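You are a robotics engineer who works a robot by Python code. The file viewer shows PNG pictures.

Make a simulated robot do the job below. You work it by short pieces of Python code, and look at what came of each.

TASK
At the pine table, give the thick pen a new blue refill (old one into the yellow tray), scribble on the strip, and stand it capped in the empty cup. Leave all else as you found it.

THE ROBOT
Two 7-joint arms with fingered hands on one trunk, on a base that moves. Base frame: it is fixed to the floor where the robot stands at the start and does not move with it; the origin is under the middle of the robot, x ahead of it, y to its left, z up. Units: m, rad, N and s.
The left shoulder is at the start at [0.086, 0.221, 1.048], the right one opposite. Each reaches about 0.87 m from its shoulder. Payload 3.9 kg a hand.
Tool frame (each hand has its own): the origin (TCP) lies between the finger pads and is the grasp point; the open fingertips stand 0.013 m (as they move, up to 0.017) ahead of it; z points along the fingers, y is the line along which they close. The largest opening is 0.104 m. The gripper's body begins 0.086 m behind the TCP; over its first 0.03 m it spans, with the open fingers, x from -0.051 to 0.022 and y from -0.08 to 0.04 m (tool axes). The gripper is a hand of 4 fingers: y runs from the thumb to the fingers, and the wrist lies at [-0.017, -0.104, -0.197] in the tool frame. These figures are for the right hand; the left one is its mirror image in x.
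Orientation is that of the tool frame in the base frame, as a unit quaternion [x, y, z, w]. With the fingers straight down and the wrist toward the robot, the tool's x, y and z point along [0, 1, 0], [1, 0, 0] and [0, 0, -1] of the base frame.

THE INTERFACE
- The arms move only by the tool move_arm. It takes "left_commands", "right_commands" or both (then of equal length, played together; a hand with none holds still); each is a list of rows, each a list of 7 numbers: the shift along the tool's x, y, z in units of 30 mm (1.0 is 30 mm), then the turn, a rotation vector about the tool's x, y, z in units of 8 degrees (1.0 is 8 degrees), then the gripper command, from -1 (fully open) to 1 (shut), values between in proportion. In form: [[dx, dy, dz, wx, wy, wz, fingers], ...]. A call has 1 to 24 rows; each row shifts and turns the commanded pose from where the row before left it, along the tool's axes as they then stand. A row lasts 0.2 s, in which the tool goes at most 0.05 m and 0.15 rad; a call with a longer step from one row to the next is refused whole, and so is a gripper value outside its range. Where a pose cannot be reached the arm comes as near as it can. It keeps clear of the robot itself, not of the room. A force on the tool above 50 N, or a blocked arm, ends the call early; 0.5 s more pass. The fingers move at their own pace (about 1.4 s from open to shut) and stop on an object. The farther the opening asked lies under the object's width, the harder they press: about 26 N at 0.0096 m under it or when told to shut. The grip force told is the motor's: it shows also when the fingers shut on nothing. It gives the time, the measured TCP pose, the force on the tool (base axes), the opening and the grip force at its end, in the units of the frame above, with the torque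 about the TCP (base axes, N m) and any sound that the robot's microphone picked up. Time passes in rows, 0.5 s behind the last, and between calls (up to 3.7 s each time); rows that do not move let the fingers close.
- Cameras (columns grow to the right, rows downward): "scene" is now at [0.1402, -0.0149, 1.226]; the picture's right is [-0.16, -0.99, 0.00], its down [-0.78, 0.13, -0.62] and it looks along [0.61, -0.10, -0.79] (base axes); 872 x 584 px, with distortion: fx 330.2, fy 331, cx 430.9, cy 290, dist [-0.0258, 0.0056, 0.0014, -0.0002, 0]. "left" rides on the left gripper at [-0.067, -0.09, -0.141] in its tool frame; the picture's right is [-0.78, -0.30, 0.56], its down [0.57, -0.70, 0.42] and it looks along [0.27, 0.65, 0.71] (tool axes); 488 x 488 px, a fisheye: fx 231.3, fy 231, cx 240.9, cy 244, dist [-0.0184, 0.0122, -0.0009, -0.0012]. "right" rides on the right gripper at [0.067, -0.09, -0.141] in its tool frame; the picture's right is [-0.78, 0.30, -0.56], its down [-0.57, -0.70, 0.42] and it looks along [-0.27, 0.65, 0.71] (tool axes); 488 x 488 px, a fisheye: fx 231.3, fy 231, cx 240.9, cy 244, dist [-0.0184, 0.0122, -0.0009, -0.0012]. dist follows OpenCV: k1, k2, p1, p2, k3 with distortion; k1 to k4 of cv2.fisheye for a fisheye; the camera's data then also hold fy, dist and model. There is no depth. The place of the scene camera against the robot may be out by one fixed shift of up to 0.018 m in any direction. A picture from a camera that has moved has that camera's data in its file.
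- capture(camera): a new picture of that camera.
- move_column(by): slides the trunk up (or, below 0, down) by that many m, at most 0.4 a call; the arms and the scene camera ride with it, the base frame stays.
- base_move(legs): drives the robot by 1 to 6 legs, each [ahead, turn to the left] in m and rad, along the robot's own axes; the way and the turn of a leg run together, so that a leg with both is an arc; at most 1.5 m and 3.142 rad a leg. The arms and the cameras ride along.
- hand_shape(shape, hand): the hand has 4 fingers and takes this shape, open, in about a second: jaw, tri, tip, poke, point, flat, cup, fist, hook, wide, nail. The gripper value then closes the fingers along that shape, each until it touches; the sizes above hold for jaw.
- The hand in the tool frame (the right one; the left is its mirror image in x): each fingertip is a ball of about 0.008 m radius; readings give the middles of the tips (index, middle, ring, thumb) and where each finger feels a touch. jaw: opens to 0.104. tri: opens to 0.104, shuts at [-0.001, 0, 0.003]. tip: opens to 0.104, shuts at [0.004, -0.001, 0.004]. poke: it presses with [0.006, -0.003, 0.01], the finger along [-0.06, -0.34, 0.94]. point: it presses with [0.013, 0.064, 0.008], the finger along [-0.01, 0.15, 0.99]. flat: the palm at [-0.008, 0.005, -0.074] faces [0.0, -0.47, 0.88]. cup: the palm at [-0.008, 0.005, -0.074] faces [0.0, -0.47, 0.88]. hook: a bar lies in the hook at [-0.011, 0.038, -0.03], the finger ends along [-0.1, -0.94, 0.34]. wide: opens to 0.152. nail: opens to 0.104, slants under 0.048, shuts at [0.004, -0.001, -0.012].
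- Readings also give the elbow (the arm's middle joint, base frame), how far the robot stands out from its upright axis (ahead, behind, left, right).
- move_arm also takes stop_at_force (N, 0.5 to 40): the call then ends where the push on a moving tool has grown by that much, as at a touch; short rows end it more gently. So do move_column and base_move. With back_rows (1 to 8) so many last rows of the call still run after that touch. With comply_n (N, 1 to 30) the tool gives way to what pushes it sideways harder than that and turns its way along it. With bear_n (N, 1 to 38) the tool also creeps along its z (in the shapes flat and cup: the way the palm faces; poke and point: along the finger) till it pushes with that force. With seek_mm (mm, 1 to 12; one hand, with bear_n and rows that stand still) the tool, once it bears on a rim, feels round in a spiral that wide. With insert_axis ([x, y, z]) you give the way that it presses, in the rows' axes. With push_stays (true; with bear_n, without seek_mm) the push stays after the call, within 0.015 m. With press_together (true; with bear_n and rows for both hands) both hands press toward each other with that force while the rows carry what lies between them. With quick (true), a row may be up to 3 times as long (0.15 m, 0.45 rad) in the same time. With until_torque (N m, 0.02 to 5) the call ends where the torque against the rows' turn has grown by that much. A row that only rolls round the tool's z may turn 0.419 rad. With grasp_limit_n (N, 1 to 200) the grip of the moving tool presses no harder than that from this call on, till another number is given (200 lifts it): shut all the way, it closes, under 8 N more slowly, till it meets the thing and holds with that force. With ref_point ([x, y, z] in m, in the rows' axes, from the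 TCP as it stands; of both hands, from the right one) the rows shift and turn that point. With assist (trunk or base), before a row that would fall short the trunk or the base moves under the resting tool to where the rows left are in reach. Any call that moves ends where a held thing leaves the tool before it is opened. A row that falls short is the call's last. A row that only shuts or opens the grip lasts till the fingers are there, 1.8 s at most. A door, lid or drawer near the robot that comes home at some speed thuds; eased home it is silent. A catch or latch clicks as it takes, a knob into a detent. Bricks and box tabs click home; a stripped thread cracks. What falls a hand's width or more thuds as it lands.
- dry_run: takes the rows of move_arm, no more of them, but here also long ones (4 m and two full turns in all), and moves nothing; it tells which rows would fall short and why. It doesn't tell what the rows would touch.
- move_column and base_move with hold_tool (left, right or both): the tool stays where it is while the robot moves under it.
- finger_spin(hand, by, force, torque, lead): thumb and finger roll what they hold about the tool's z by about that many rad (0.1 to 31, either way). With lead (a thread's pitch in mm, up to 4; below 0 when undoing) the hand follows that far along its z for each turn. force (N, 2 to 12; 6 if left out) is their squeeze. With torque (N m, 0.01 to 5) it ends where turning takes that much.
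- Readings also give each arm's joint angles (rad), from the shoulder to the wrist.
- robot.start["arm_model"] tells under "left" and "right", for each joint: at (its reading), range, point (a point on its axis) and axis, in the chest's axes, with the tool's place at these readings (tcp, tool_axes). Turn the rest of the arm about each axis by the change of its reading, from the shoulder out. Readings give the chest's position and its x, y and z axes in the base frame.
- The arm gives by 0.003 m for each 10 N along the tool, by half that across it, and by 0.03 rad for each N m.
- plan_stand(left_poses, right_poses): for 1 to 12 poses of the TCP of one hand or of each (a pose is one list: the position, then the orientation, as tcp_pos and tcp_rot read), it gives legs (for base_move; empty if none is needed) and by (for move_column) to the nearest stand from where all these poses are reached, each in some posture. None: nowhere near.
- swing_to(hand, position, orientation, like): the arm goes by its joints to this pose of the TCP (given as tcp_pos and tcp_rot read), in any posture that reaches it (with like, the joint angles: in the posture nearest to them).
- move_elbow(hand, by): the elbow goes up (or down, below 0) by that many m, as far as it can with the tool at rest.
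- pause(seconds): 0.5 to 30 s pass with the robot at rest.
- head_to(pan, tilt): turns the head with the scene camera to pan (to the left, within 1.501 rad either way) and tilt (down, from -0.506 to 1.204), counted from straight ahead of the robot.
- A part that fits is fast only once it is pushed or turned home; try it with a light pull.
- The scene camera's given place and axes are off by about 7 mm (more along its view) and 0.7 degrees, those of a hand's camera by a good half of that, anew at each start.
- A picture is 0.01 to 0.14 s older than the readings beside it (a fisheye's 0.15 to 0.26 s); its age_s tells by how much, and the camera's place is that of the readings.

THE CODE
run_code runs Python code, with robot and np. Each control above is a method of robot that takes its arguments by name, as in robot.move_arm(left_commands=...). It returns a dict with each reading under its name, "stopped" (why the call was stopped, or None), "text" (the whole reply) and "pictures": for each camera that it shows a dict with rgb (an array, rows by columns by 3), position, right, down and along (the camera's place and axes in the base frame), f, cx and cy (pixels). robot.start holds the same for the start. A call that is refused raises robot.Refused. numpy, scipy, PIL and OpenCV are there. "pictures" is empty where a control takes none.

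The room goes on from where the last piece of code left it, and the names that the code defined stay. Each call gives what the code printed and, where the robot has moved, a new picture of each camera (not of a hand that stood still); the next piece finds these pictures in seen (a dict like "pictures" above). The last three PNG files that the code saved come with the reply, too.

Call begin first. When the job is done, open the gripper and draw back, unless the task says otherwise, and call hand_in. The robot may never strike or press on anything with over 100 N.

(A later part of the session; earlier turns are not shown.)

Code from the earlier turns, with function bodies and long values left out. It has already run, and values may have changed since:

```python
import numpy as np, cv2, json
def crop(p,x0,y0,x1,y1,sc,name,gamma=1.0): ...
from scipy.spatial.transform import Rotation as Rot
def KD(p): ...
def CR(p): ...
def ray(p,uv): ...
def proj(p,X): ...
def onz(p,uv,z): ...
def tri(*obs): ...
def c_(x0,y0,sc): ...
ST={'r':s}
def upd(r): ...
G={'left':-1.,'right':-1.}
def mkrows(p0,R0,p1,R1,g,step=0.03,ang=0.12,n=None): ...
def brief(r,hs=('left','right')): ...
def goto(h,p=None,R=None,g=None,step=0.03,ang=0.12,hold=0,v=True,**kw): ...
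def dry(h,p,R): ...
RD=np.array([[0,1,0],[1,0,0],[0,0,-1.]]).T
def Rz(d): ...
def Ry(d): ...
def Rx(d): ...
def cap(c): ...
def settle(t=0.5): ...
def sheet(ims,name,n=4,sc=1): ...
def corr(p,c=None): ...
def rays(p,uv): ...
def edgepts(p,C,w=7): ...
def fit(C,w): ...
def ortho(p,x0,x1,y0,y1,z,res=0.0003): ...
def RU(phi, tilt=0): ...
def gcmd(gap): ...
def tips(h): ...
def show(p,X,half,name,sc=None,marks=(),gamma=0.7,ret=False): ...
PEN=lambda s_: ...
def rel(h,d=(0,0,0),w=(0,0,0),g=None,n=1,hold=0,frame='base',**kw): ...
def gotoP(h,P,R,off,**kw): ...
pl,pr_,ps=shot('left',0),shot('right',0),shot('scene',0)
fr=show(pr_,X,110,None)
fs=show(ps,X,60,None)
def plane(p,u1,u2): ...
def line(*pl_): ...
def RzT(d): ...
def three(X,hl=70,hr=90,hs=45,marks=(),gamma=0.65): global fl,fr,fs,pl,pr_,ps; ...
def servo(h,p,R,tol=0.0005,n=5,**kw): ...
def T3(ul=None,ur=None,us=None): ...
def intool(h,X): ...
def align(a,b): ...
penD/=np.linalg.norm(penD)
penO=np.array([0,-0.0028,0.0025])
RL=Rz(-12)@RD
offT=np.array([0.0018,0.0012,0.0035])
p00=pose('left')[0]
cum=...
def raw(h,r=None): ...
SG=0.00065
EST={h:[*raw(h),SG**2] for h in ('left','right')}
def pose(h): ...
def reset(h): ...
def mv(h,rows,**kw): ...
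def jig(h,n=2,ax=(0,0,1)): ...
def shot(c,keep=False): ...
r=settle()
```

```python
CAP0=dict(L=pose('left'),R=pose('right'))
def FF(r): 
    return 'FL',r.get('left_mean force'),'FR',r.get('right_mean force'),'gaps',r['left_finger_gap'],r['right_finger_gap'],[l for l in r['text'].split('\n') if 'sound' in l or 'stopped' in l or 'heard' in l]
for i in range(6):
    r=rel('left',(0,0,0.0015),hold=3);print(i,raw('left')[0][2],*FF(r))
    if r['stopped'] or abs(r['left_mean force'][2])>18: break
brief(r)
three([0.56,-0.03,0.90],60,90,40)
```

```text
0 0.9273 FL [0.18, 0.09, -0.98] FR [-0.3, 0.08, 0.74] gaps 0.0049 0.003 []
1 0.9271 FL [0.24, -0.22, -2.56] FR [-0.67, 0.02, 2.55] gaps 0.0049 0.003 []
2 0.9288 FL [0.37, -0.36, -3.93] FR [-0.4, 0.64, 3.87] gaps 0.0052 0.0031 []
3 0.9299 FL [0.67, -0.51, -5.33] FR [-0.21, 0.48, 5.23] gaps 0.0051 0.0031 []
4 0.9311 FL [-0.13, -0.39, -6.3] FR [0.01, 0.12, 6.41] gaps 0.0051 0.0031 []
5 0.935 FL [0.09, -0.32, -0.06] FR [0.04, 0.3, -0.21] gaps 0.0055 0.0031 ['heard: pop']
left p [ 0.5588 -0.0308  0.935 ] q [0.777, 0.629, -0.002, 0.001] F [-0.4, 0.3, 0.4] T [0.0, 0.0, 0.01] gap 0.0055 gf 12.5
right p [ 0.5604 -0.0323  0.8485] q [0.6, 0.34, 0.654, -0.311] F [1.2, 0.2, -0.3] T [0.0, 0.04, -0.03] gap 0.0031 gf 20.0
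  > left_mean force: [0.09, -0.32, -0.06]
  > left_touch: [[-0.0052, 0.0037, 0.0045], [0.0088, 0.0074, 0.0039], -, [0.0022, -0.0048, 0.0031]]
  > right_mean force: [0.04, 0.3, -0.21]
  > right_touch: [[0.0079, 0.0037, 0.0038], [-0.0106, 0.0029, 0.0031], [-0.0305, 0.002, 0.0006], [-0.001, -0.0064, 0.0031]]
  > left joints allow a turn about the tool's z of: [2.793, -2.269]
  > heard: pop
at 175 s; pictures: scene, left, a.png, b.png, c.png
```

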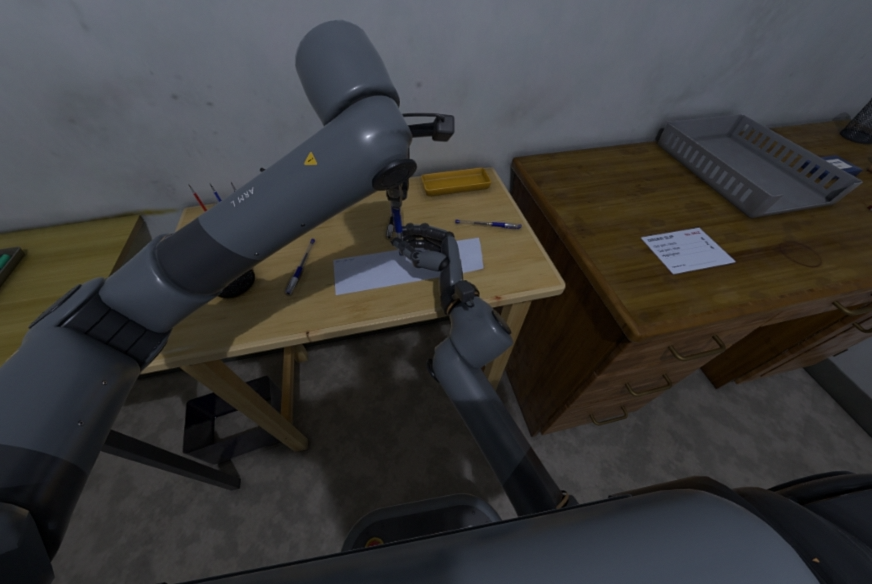

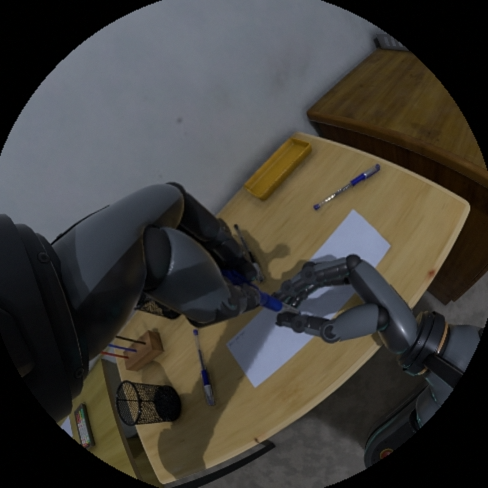

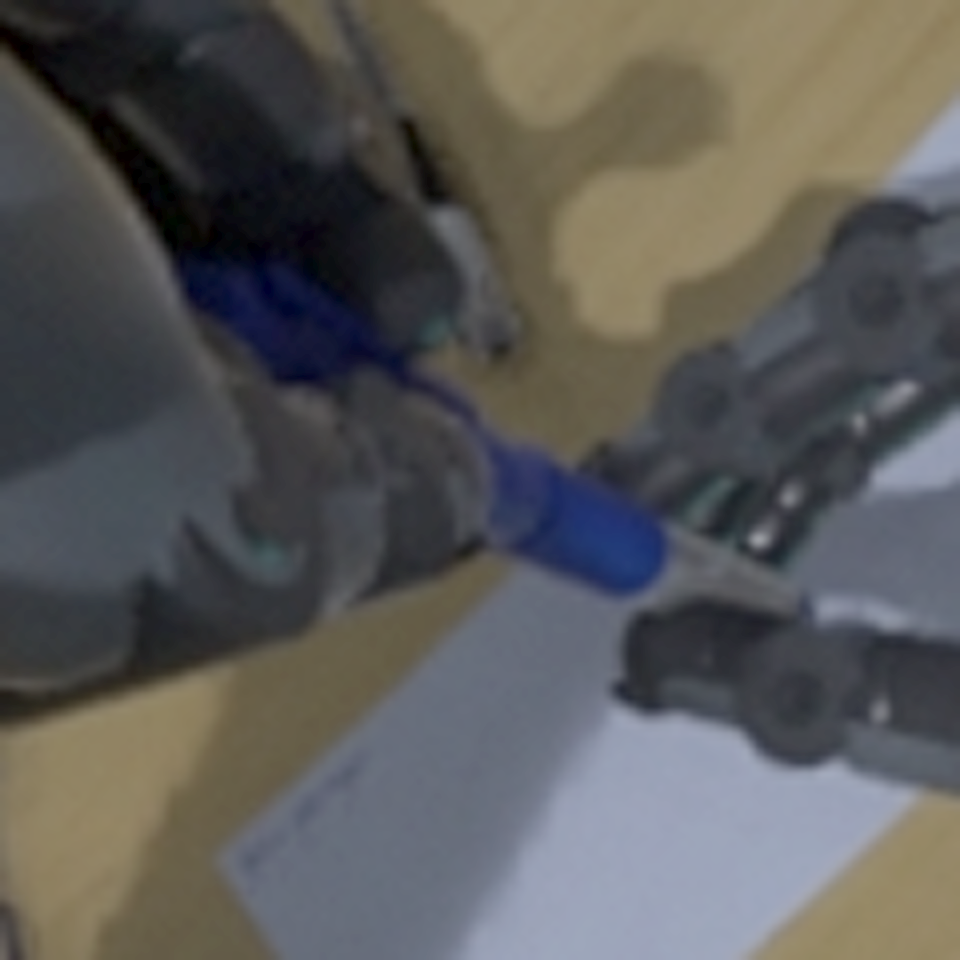

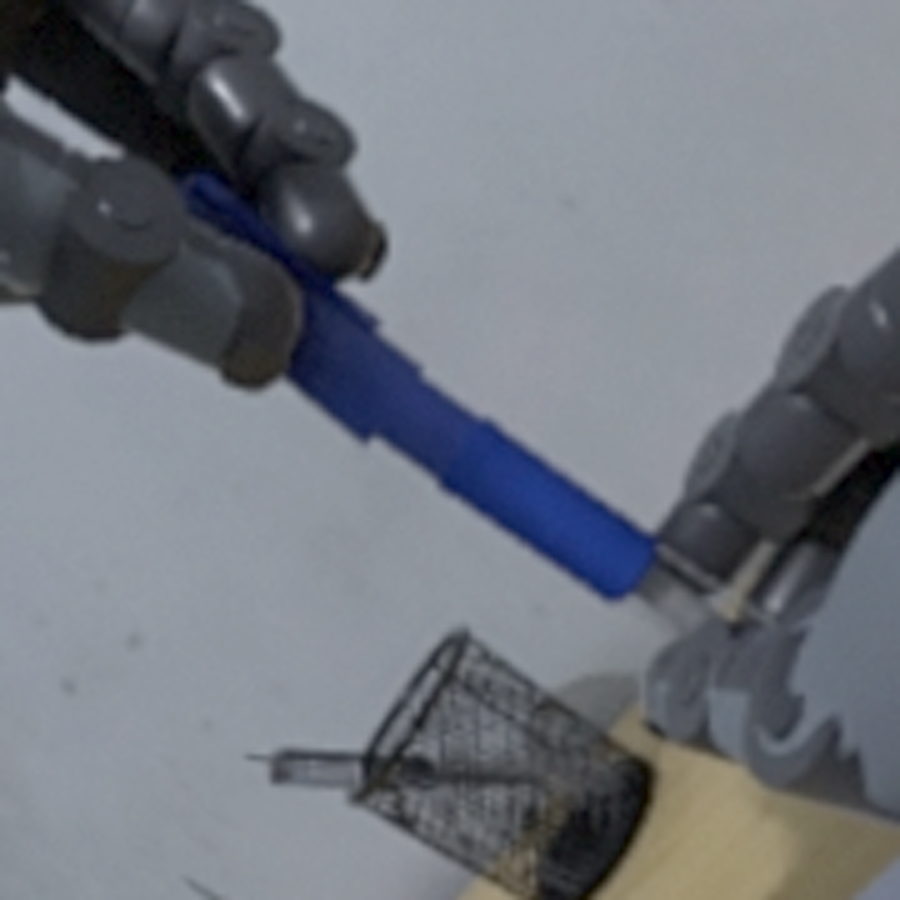

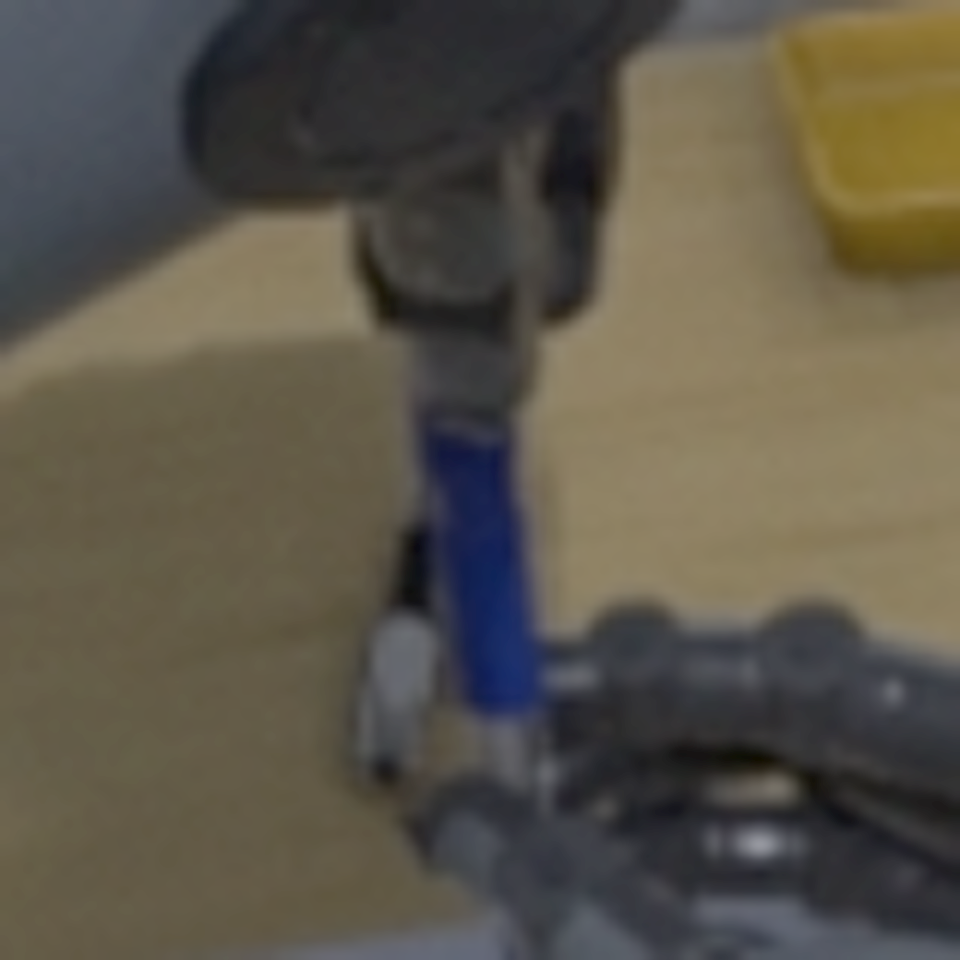

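```python
r=rel('left',(0,0,0.055),n=11,hold=2,grasp_limit_n=9);brief(r);print(r['left_fingertips'])
r=goto('left',[0.565,-0.01,1.0],Rz(-60)@RD,step=0.01,ang=0.08,hold=2)
three([0.56,-0.03,0.92],55,70,35)
```

```text
left p [ 0.5562 -0.0301  0.9909] q [0.777, 0.629, -0.002, 0.001] F [-0.8, -0.4, -0.6] T [0.0, 0.0, 0.01] gap 0.0066 gf 8.7
right p [ 0.5603 -0.0323  0.8487] q [0.6, 0.34, 0.654, -0.311] F [-0.3, -0.3, -0.2] T [0.01, 0.04, -0.01] gap 0.0033 gf 20.5
  > left_mean force: [-0.05, 0.19, 0.06]
  > left_touch: [[-0.0043, 0.0045, 0.0029], [0.0083, 0.0075, 0.004], -, [0.0035, -0.0071, 0.0026]]
  > right_mean force: [0.03, -0.2, -0.36]
  > right_touch: [[0.0074, 0.0041, 0.0038], [-0.0109, 0.0026, 0.0031], [-0.0304, 0.0023, 0.0005], [-0.001, -0.0076, 0.002]]
  > left joints allow a turn about the tool's z of: [2.443, -2.094]
[[-0.0079, 0.0087, 0.0043], [0.0112, 0.0109, 0.0041], [0.0301, -0.0043, -0.0644], [0.0001, -0.0115, 0.0017]]
left p [ 0.5652 -0.0111  1.0012] q [0.966, 0.258, 0.002, -0.002] F [0.1, -0.3, 0.9] T [0.01, -0.01, -0.05] gap 0.0067 gf 8.7
  > left_mean force: [-0.12, -0.21, 0.27]
  > left_touch: [[-0.0046, 0.0043, 0.003], [0.0084, 0.007, 0.0034], -, [0.0028, -0.006, 0.0028]]
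  > right_mean force: [0.32, 0.09, -0.36]
  > right_touch: [[0.0074, 0.0039, 0.0044], [-0.0119, 0.0029, 0.0036], [-0.0293, 0.0017, 0.0002], [-0.0004, -0.0079, 0.0037]]
  > left joints allow a turn about the tool's z of: [1.571, -2.967]
   err mm [ 0.1324 -0.7284  0.7946] deg 0.22
at 180 s; pictures: scene, left, a.png, b.png, c.png
```

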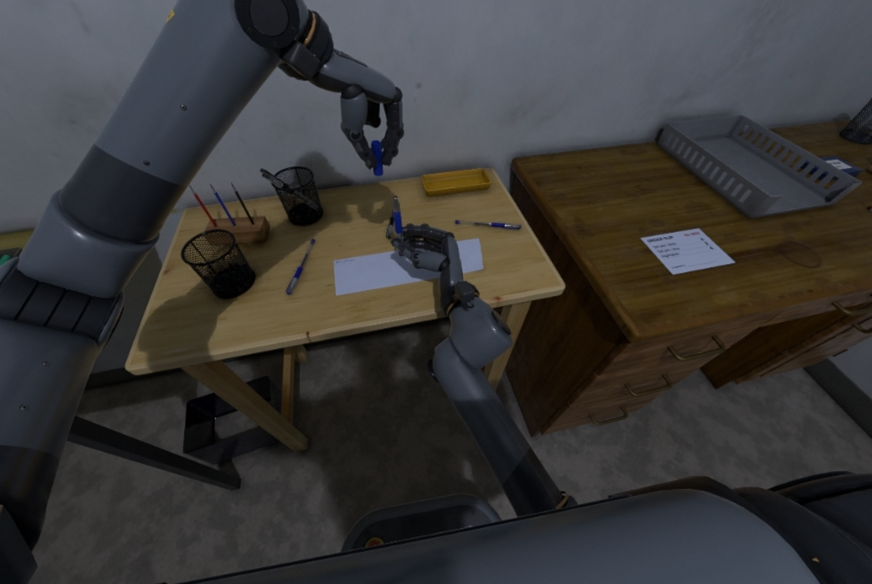

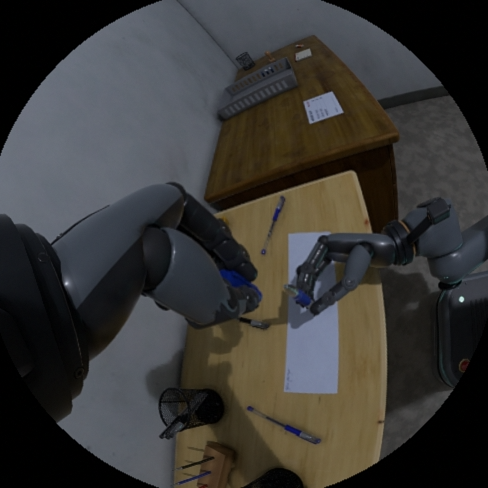

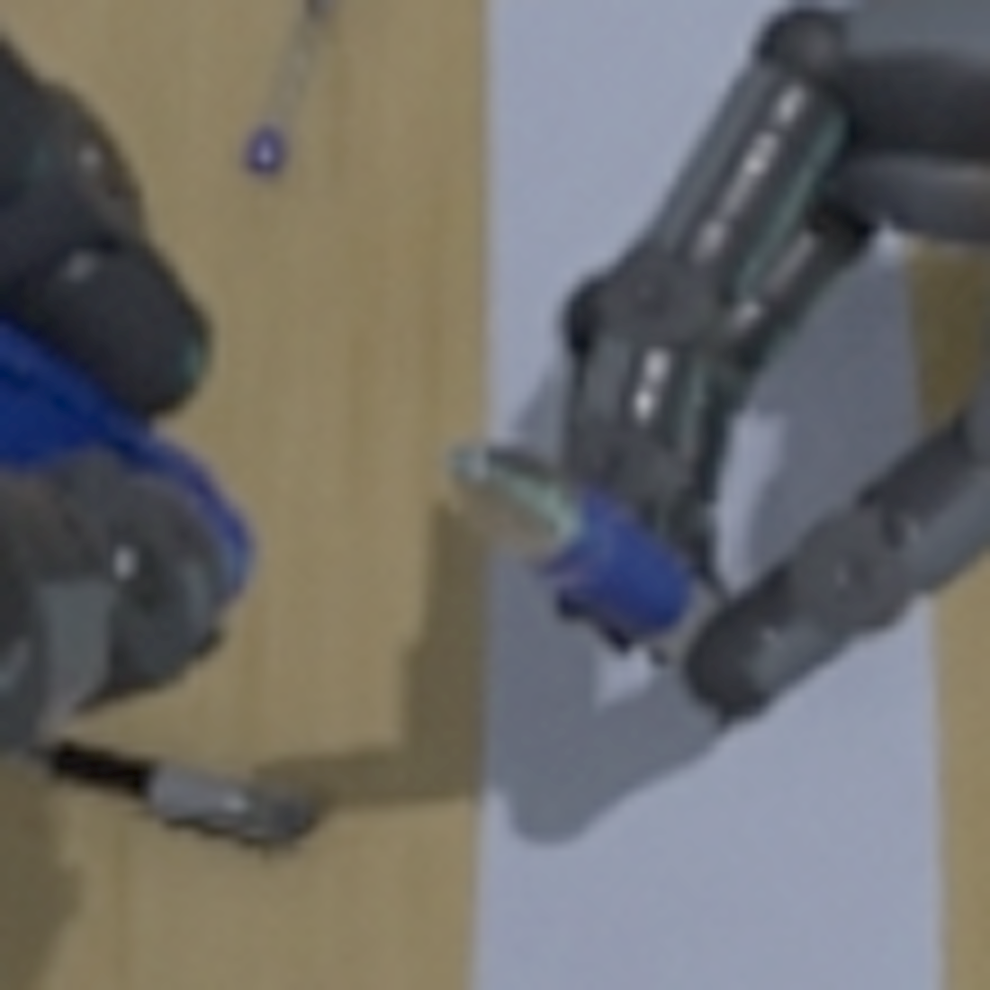

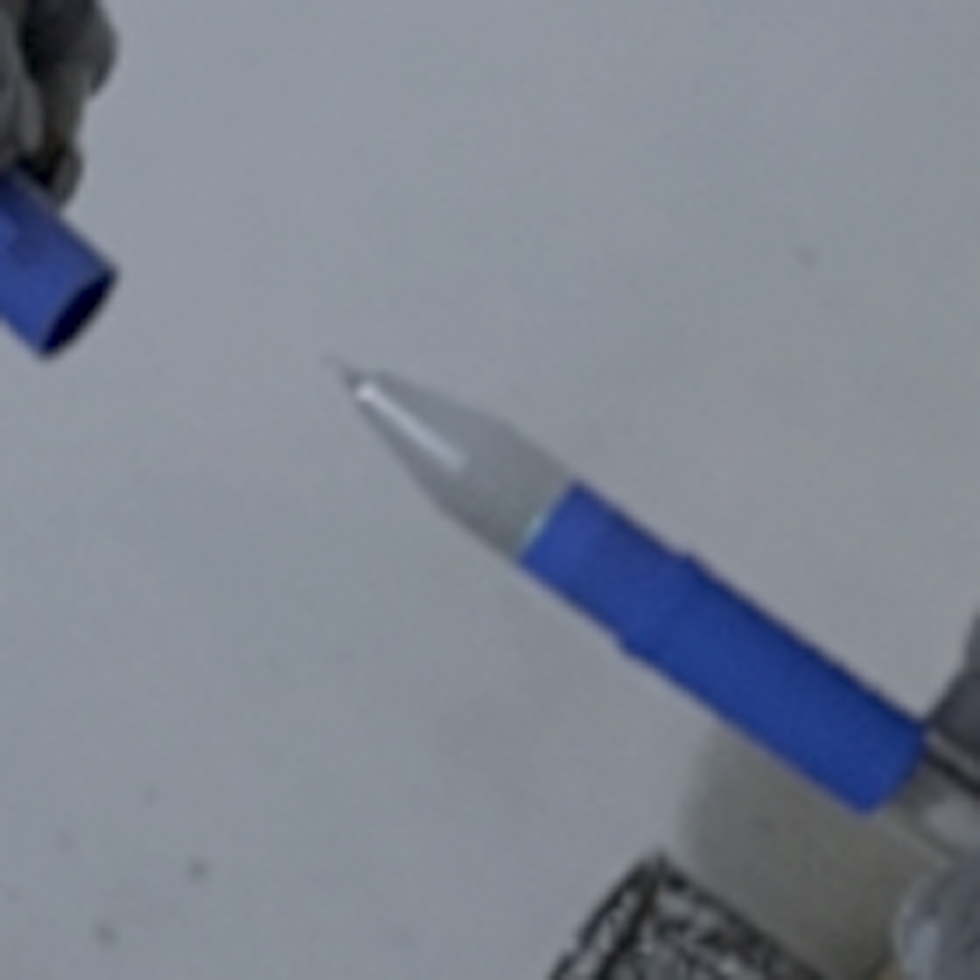

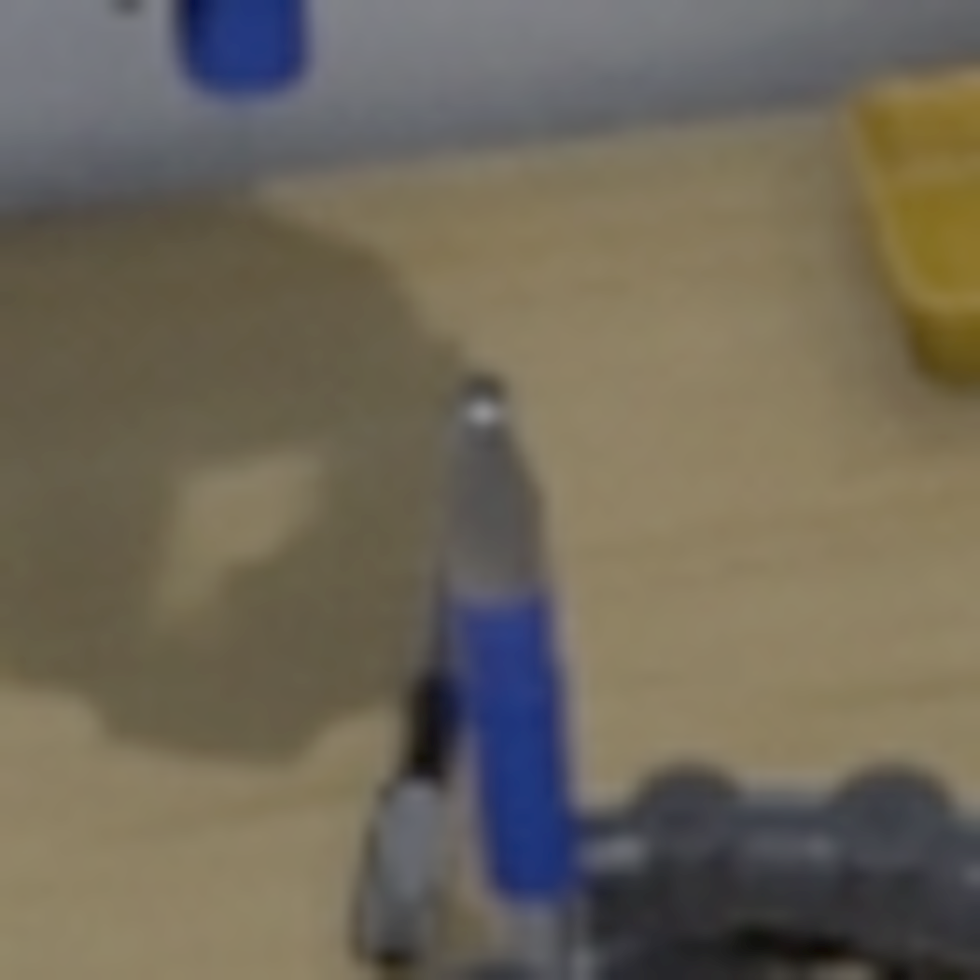

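```python
reset('right')
def penpt(t):
    p,R=pose('right');return p+R@(penO+penD*t)
def onaxis(p,uv,O,D):
    o,d=ray(corr(p),uv);A=np.array([D,-d]).T;t=np.linalg.lstsq(A,o-O,rcond=None)[0];e=O+D*t[0]-(o+d*t[1]);return t[0],np.linalg.norm(e),t[1]
pr2=shot('right');O=penpt(0);D=pose('right')[1]@penD
for n,u in dict(tip=(327,358),ctop=(358,381),sh=(468,462),base=(548,520),collar=(660,602),gend=(895,775)).items():
    print(n,np.array(onaxis(pr2,fr(*u),O,D))*1000)
def ang(p,u,v):
    return np.arccos(ray(corr(p),u)[1]@ray(corr(p),v)[1])
print('dia base',ang(pr2,fr(575,482),fr(520,558))*0.165,'collar',ang(pr2,fr(692,556),fr(625,650))*0.166,'cap',ang(pr2,fr(118,272),fr(46,358)))
print(T3((455,455),(350,375),(482,392)),T3((563,532),(548,520),(497,580)))
cm=T3((222,555),(82,315),(243,55));print('cap mouth',cm,intool('left',cm[0]))
```

```text
tip [ 93.3129   1.1598 178.1705]
ctop [ 88.9594   1.3039 177.2066]
sh [ 73.8916   1.7588 174.6687]
base [ 63.2239   2.0655 173.6411]
collar [ 48.3856   2.2912 173.2988]
gend [ 16.8121   2.1705 176.7706]
dia base 0.00949956045912711 collar 0.011820284895074232 cap 0.06656747882468253
(array([ 0.5571, -0.03  ,  0.9382]), array([0.6, 1.9, 1.7])) (array([ 0.5562, -0.0295,  0.9118]), array([2.4, 3.2, 0.9]))
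cap mouth (array([ 0.5659, -0.0097,  0.9741]), array([1.5, 2.2, 1.9])) [ 0.001  -0.0005  0.0267]
at 180 s; pictures: none, as the robot has not moved
```

```python
RL60=Rz(-60)@RD
print(dry('left',[0.70,0.04,0.775],RL60))
r=goto('left',[0.69,0.045,0.98],RL60,step=0.02,v=False)
r=goto('left',[0.70,0.04,0.79],RL60,step=0.02,hold=2)
three([0.70,0.04,0.775],50,40,30)
```

```text
every row is in reach
left fingertips at the last pose, as now bent (base frame): [[0.697, 0.029, 0.771], [0.715, 0.036, 0.771], [0.724, 0.059, 0.839], [0.694, 0.05, 0.773]]
left p [0.6995 0.0397 0.7895] q [0.965, 0.261, -0.001, 0.002] F [0.5, -0.7, -0.2] T [-0.01, 0.03, 0.01] gap 0.0067 gf 8.6
  > left_mean force: [0.36, -0.5, -0.28]
  > left_touch: [[-0.0046, 0.0043, 0.0028], [0.0092, 0.0068, 0.0039], -, [0.0035, -0.0064, 0.0039]]
  > right_mean force: [0.0, 0.16, 0.12]
  > right_touch: [[0.0089, 0.0032, 0.004], [-0.0109, 0.0021, 0.0032], [-0.0305, 0.0024, 0.0002], [0.0004, -0.0075, 0.0036]]
  > left joints allow a turn about the tool's z of: [0.524, -2.269]
   err mm [-0.3334 -0.2    -0.3334] deg 0.25
at 185 s; pictures: scene, left, a.png, b.png, c.png
```

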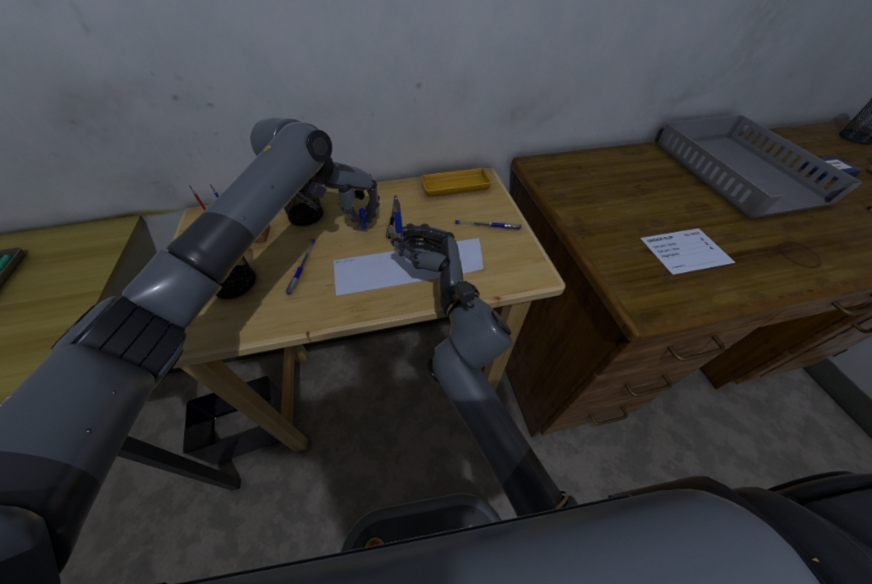

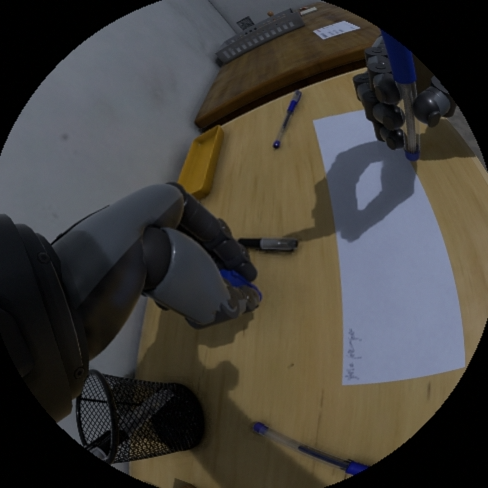

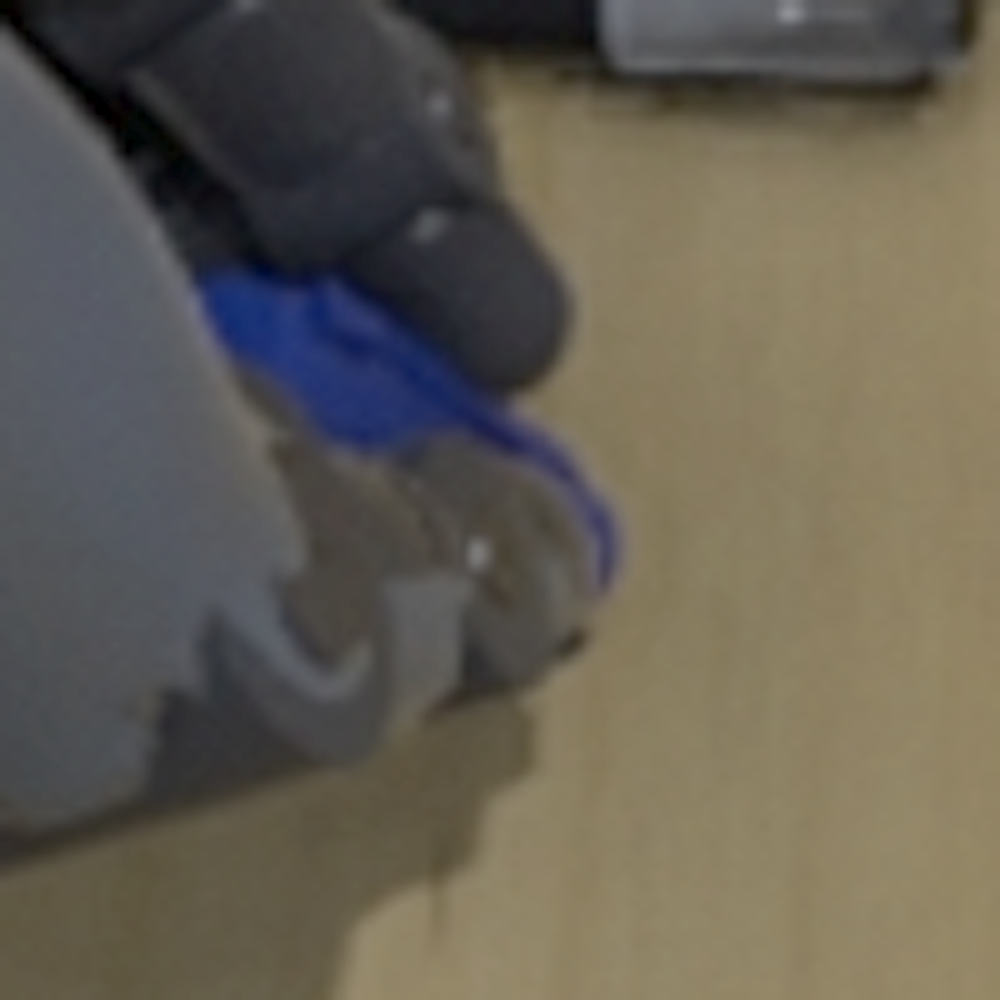

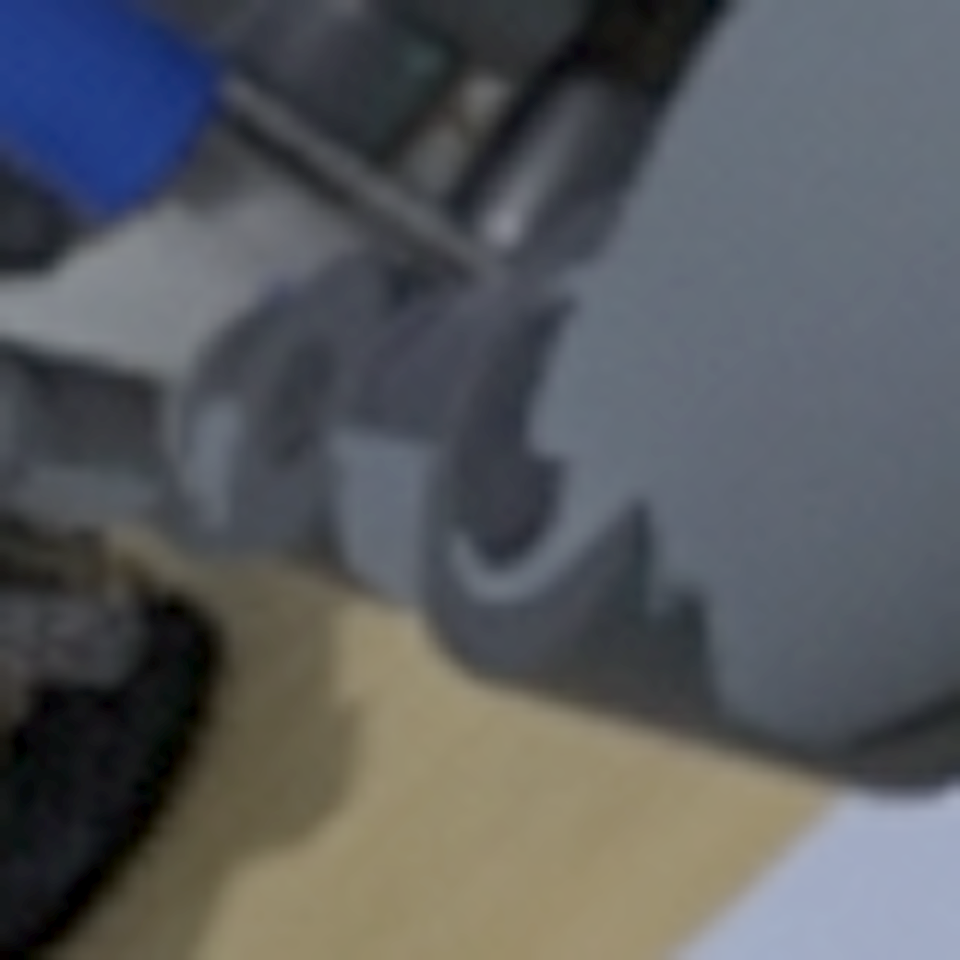

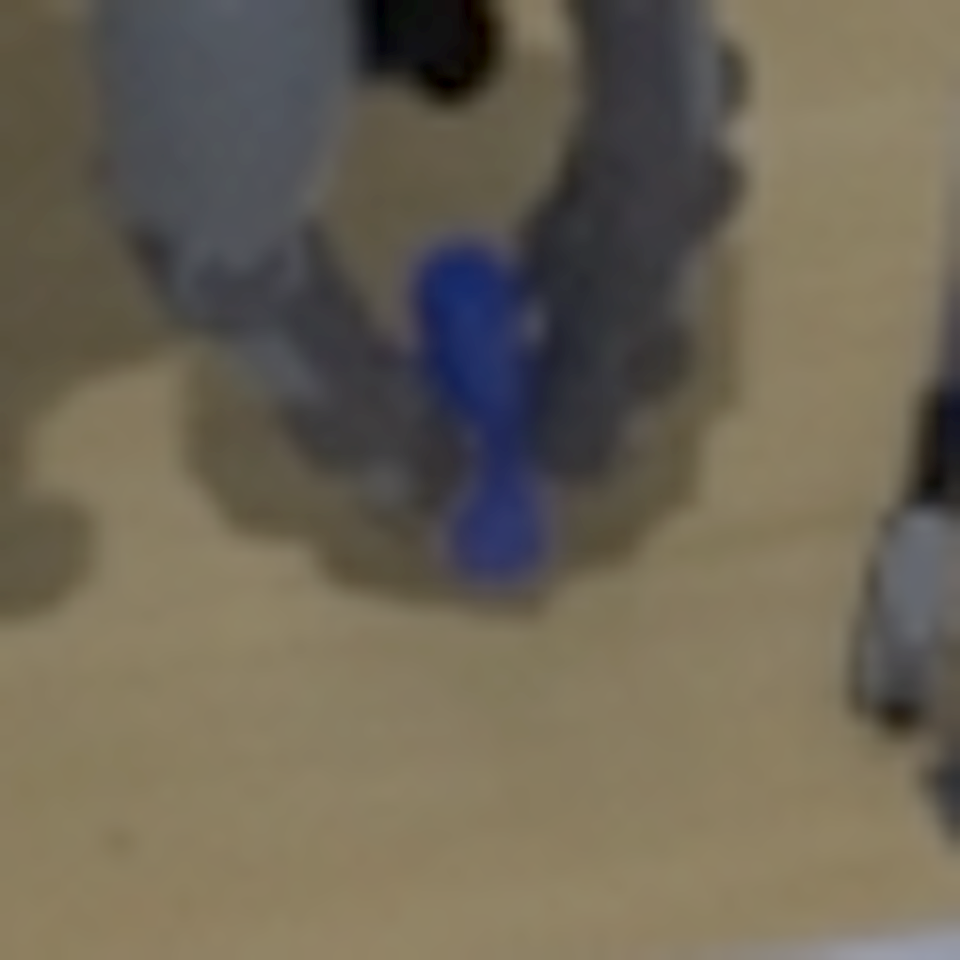

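```python
print(proj(corr(ps),[[0.702,0.04,0.762],[0.702,0.04,0.81]]),fs(497,545),fs(463,282))
r=rel('left',(0,0,-0.010),n=4,stop_at_force=2);brief(r,('left',))
r=rel('left',(0,0,-0.012),n=15,stop_at_force=1.5);brief(r,('left',))
r=rel('left',hold=4,grasp_limit_n=3);brief(r,('left',))
```

```text
[[363.8198 227.2057]
 [360.2665 209.5225]] (363.59375, 226.59375) (361.46875, 210.15625)
left p [0.7004 0.0386 0.7792] q [0.965, 0.261, -0.001, 0.002] F [0.7, -0.2, 0.0] T [0.02, 0.0, 0.02] gap 0.0056 gf 9.1
  > left_touch: [[-0.0049, 0.0043, 0.003], [0.0086, 0.0056, 0.0043], -, [0.0025, -0.006, 0.0033]]
  > right_touch: [[0.0087, 0.004, 0.0042], [-0.0104, 0.0022, 0.0029], [-0.0297, 0.0022, 0.0], [0.0002, -0.0067, 0.0028]]
  > left joints allow a turn about the tool's z of: [0.524, -2.269]
left p [0.6991 0.0382 0.7735] q [0.965, 0.261, 0.0, 0.002] F [0.0, 0.7, 1.7] T [0.01, 0.02, -0.02] gap 0.0056 gf 8.8
STOPPED stopped in row 12 (left hand): the force on the tool changed by as much as was asked; the commanded pose now lies on the row's line, as far along as the tool got
  > left_touch: [[-0.0046, 0.0033, 0.0042], [0.0095, 0.0052, 0.004], -, [0.0022, -0.0062, 0.0029]]
  > right_touch: [[0.008, 0.0033, 0.0041], [-0.01, 0.0034, 0.0036], [-0.0306, 0.002, 0.0004], [-0.0006, -0.0065, 0.0031]]
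  > left joints allow a turn about the tool's z of: [0.524, -2.269]
  > stopped in row 12 (left hand): the force on the tool changed by as much as was asked; the commanded pose now lies on the row's line, as far along as the tool got
left p [0.6991 0.0383 0.7736] q [0.965, 0.261, 0.0, 0.002] F [0.3, -1.1, 0.9] T [0.0, 0.01, -0.02] gap 0.0053 gf 3.2
  > left_mean force: [-0.21, 0.05, 1.16]
  > left_touch: [[-0.0036, 0.0039, 0.0035], [0.0082, 0.0067, 0.0038], -, [0.0035, -0.0052, 0.003]]
  > right_mean force: [-0.48, 0.13, 0.11]
  > right_touch: [[0.0084, 0.0043, 0.004], [-0.0111, 0.003, 0.0031], [-0.0299, 0.0019, 0.0004], [0.0009, -0.007, 0.0035]]
  > left joints allow a turn about the tool's z of: [0.524, -2.269]
at 190 s; pictures: scene, left
```

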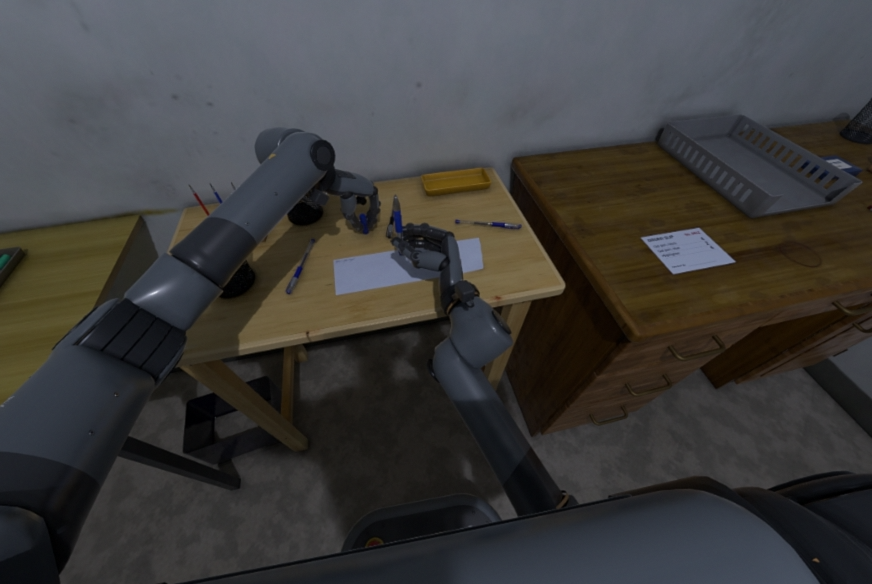

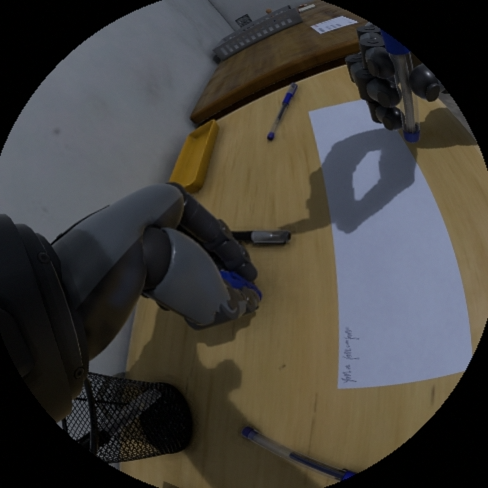

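```python
CAPSET=pose('left')
rows=[[0,0,0,0,0,0,gcmd(g)] for g in (0.009,0.013,0.017,0.022,0.028,0.032,0.032)]
r=mv('left',rows);brief(r,('left',))
r=rel('left',(0,0,0.05),n=8,hold=1,grasp_limit_n=200)
three([0.70,0.04,0.775],60,40,30)
```

```text
left p [0.6992 0.0382 0.7731] q [0.965, 0.261, -0.001, 0.002] F [0.7, 1.2, 0.0] T [-0.01, -0.02, 0.01] gap 0.0297 gf 0.1
  > left_mean force: [-0.09, -0.04, 0.12]
  > right_mean force: [-0.07, -0.03, -0.16]
  > right_touch: [[0.0081, 0.0045, 0.0042], [-0.0109, 0.0031, 0.0034], [-0.0307, 0.0021, 0.0], [-0.001, -0.0073, 0.0028]]
  > left joints allow a turn about the tool's z of: [0.524, -2.269]
at 195 s; pictures: scene, left, a.png, b.png, c.png
```

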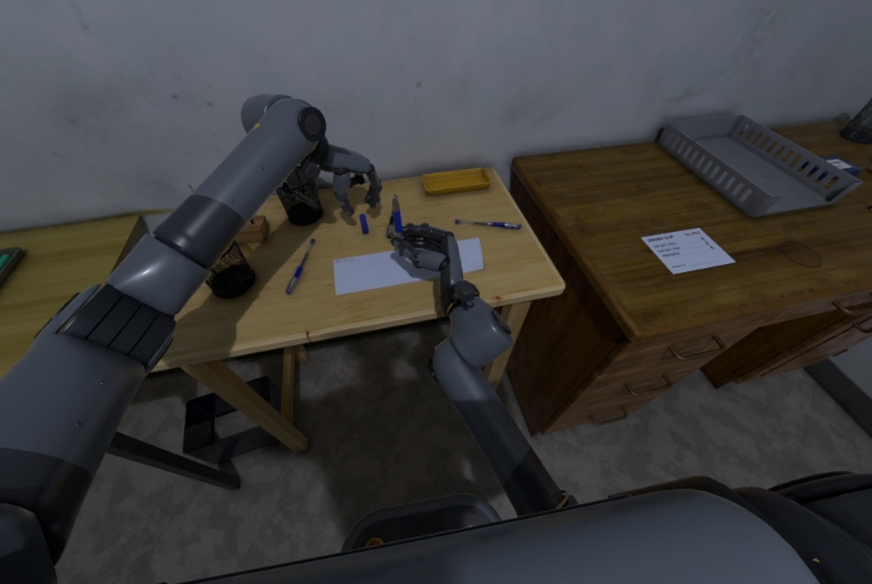

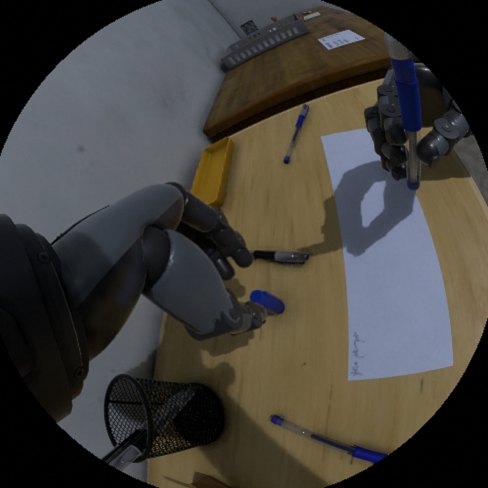

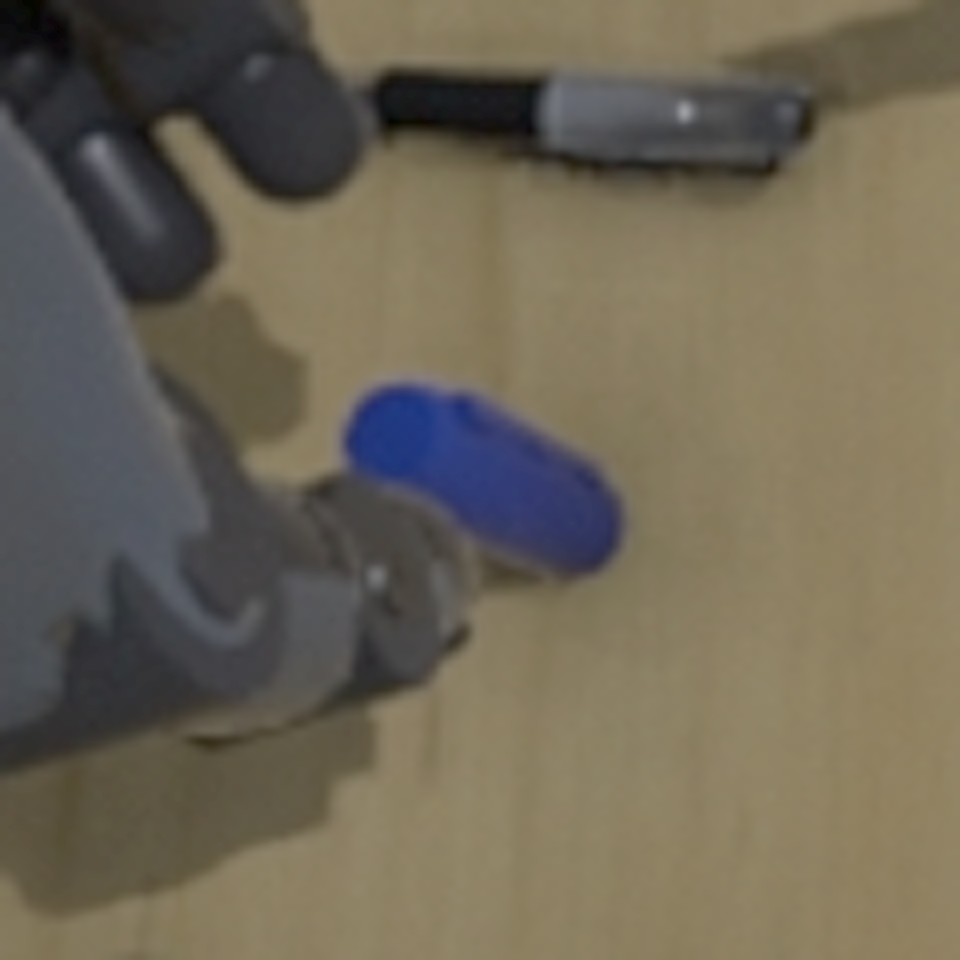

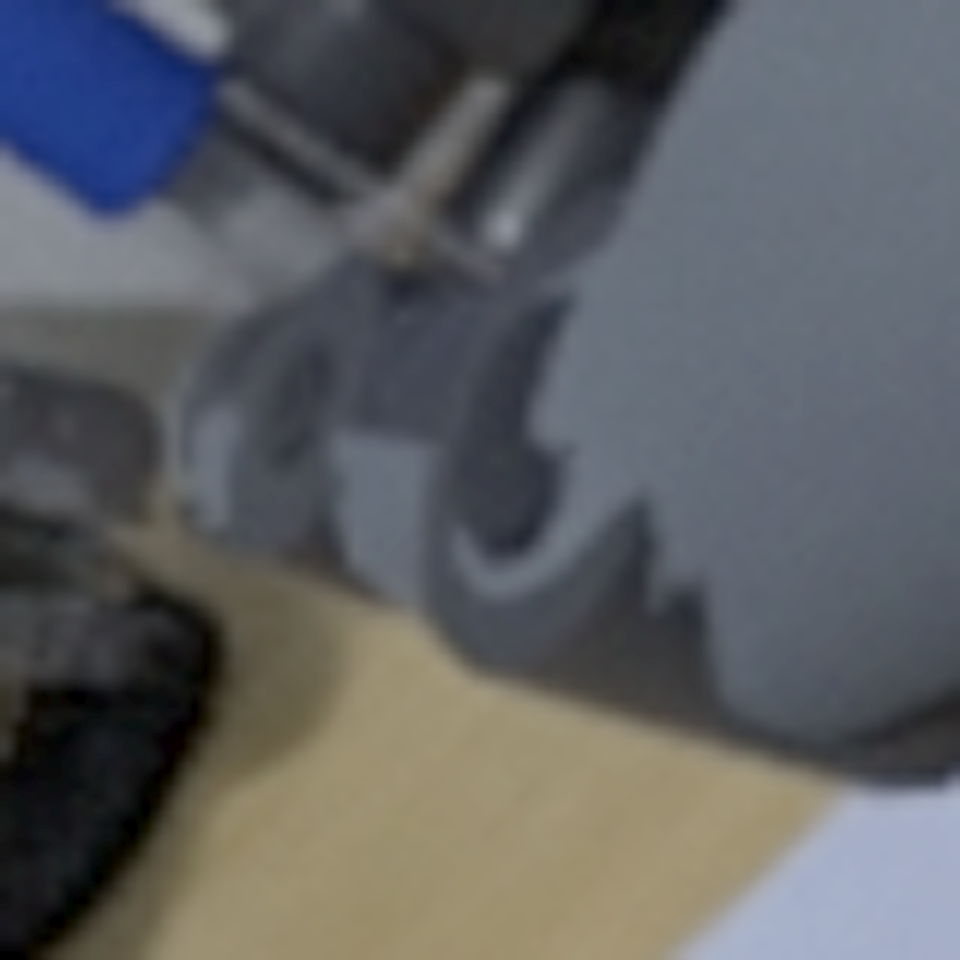

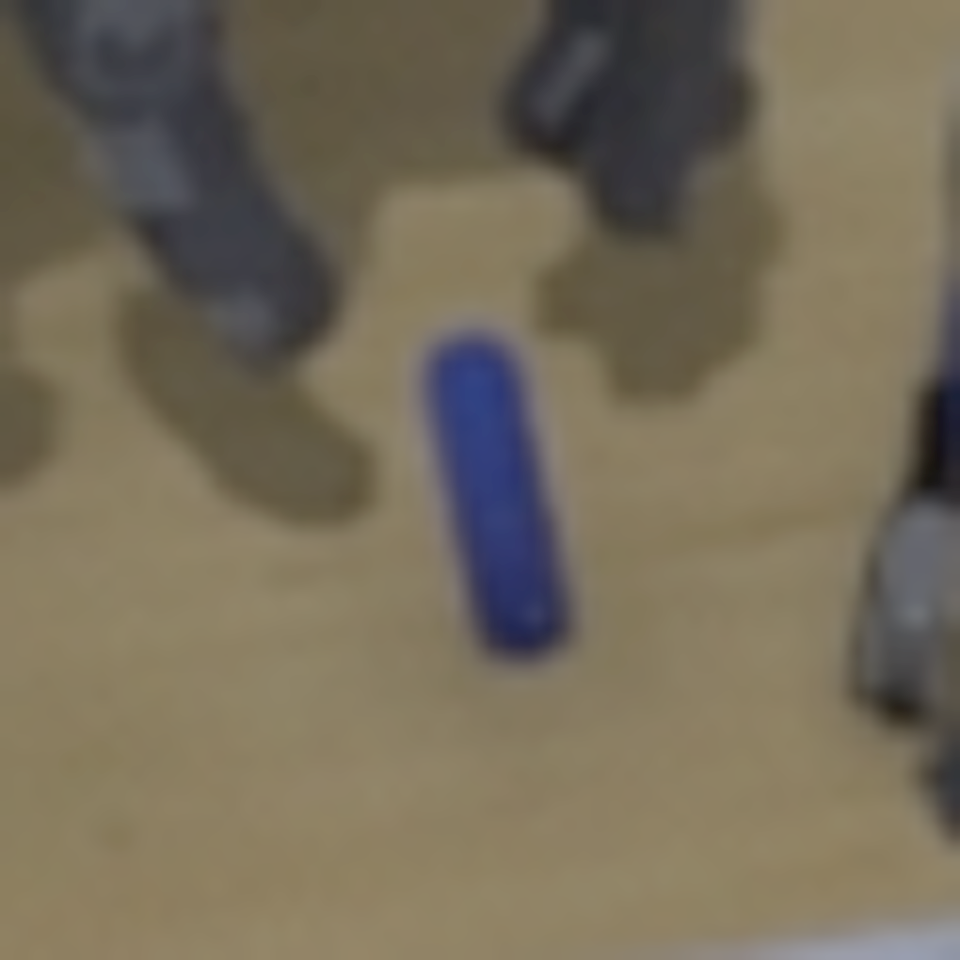

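```python
r=goto('left',[0.68,0.05,0.98],RL60,step=0.025,v=False)
RL90=Rz(-90)@RD
r=goto('left',[0.565,-0.03,0.975],RL90,step=0.02,hold=2);jig('left');print(r['left_joint angles'],r['left_elbow'])
three([0.56,-0.03,0.91],40,60,30)
```

```text
left p [ 0.5651 -0.0283  0.9743] q [1.0, -0.001, -0.001, -0.005] F [0.1, 0.4, 0.0] T [0.02, -0.01, -0.01] gap 0.0297 gf 0.0
  > left_mean force: [0.07, 0.09, -0.26]
  > right_mean force: [-0.16, 0.17, 0.17]
  > right_touch: [[0.0077, 0.0033, 0.0039], [-0.0111, 0.0035, 0.0032], [-0.0301, 0.0012, 0.0001], [-0.0007, -0.0074, 0.0031]]
  > left joints allow a turn about the tool's z of: [1.047, -3.491]
   err mm [ 0.067   1.1391 -0.469 ] deg 0.4
[1.201, 0.508, -0.527, 1.592, 1.531, -1.632, -0.401] [0.3663, 0.2848, 0.9935]
at 201 s; pictures: scene, left, a.png, b.png, c.png
```

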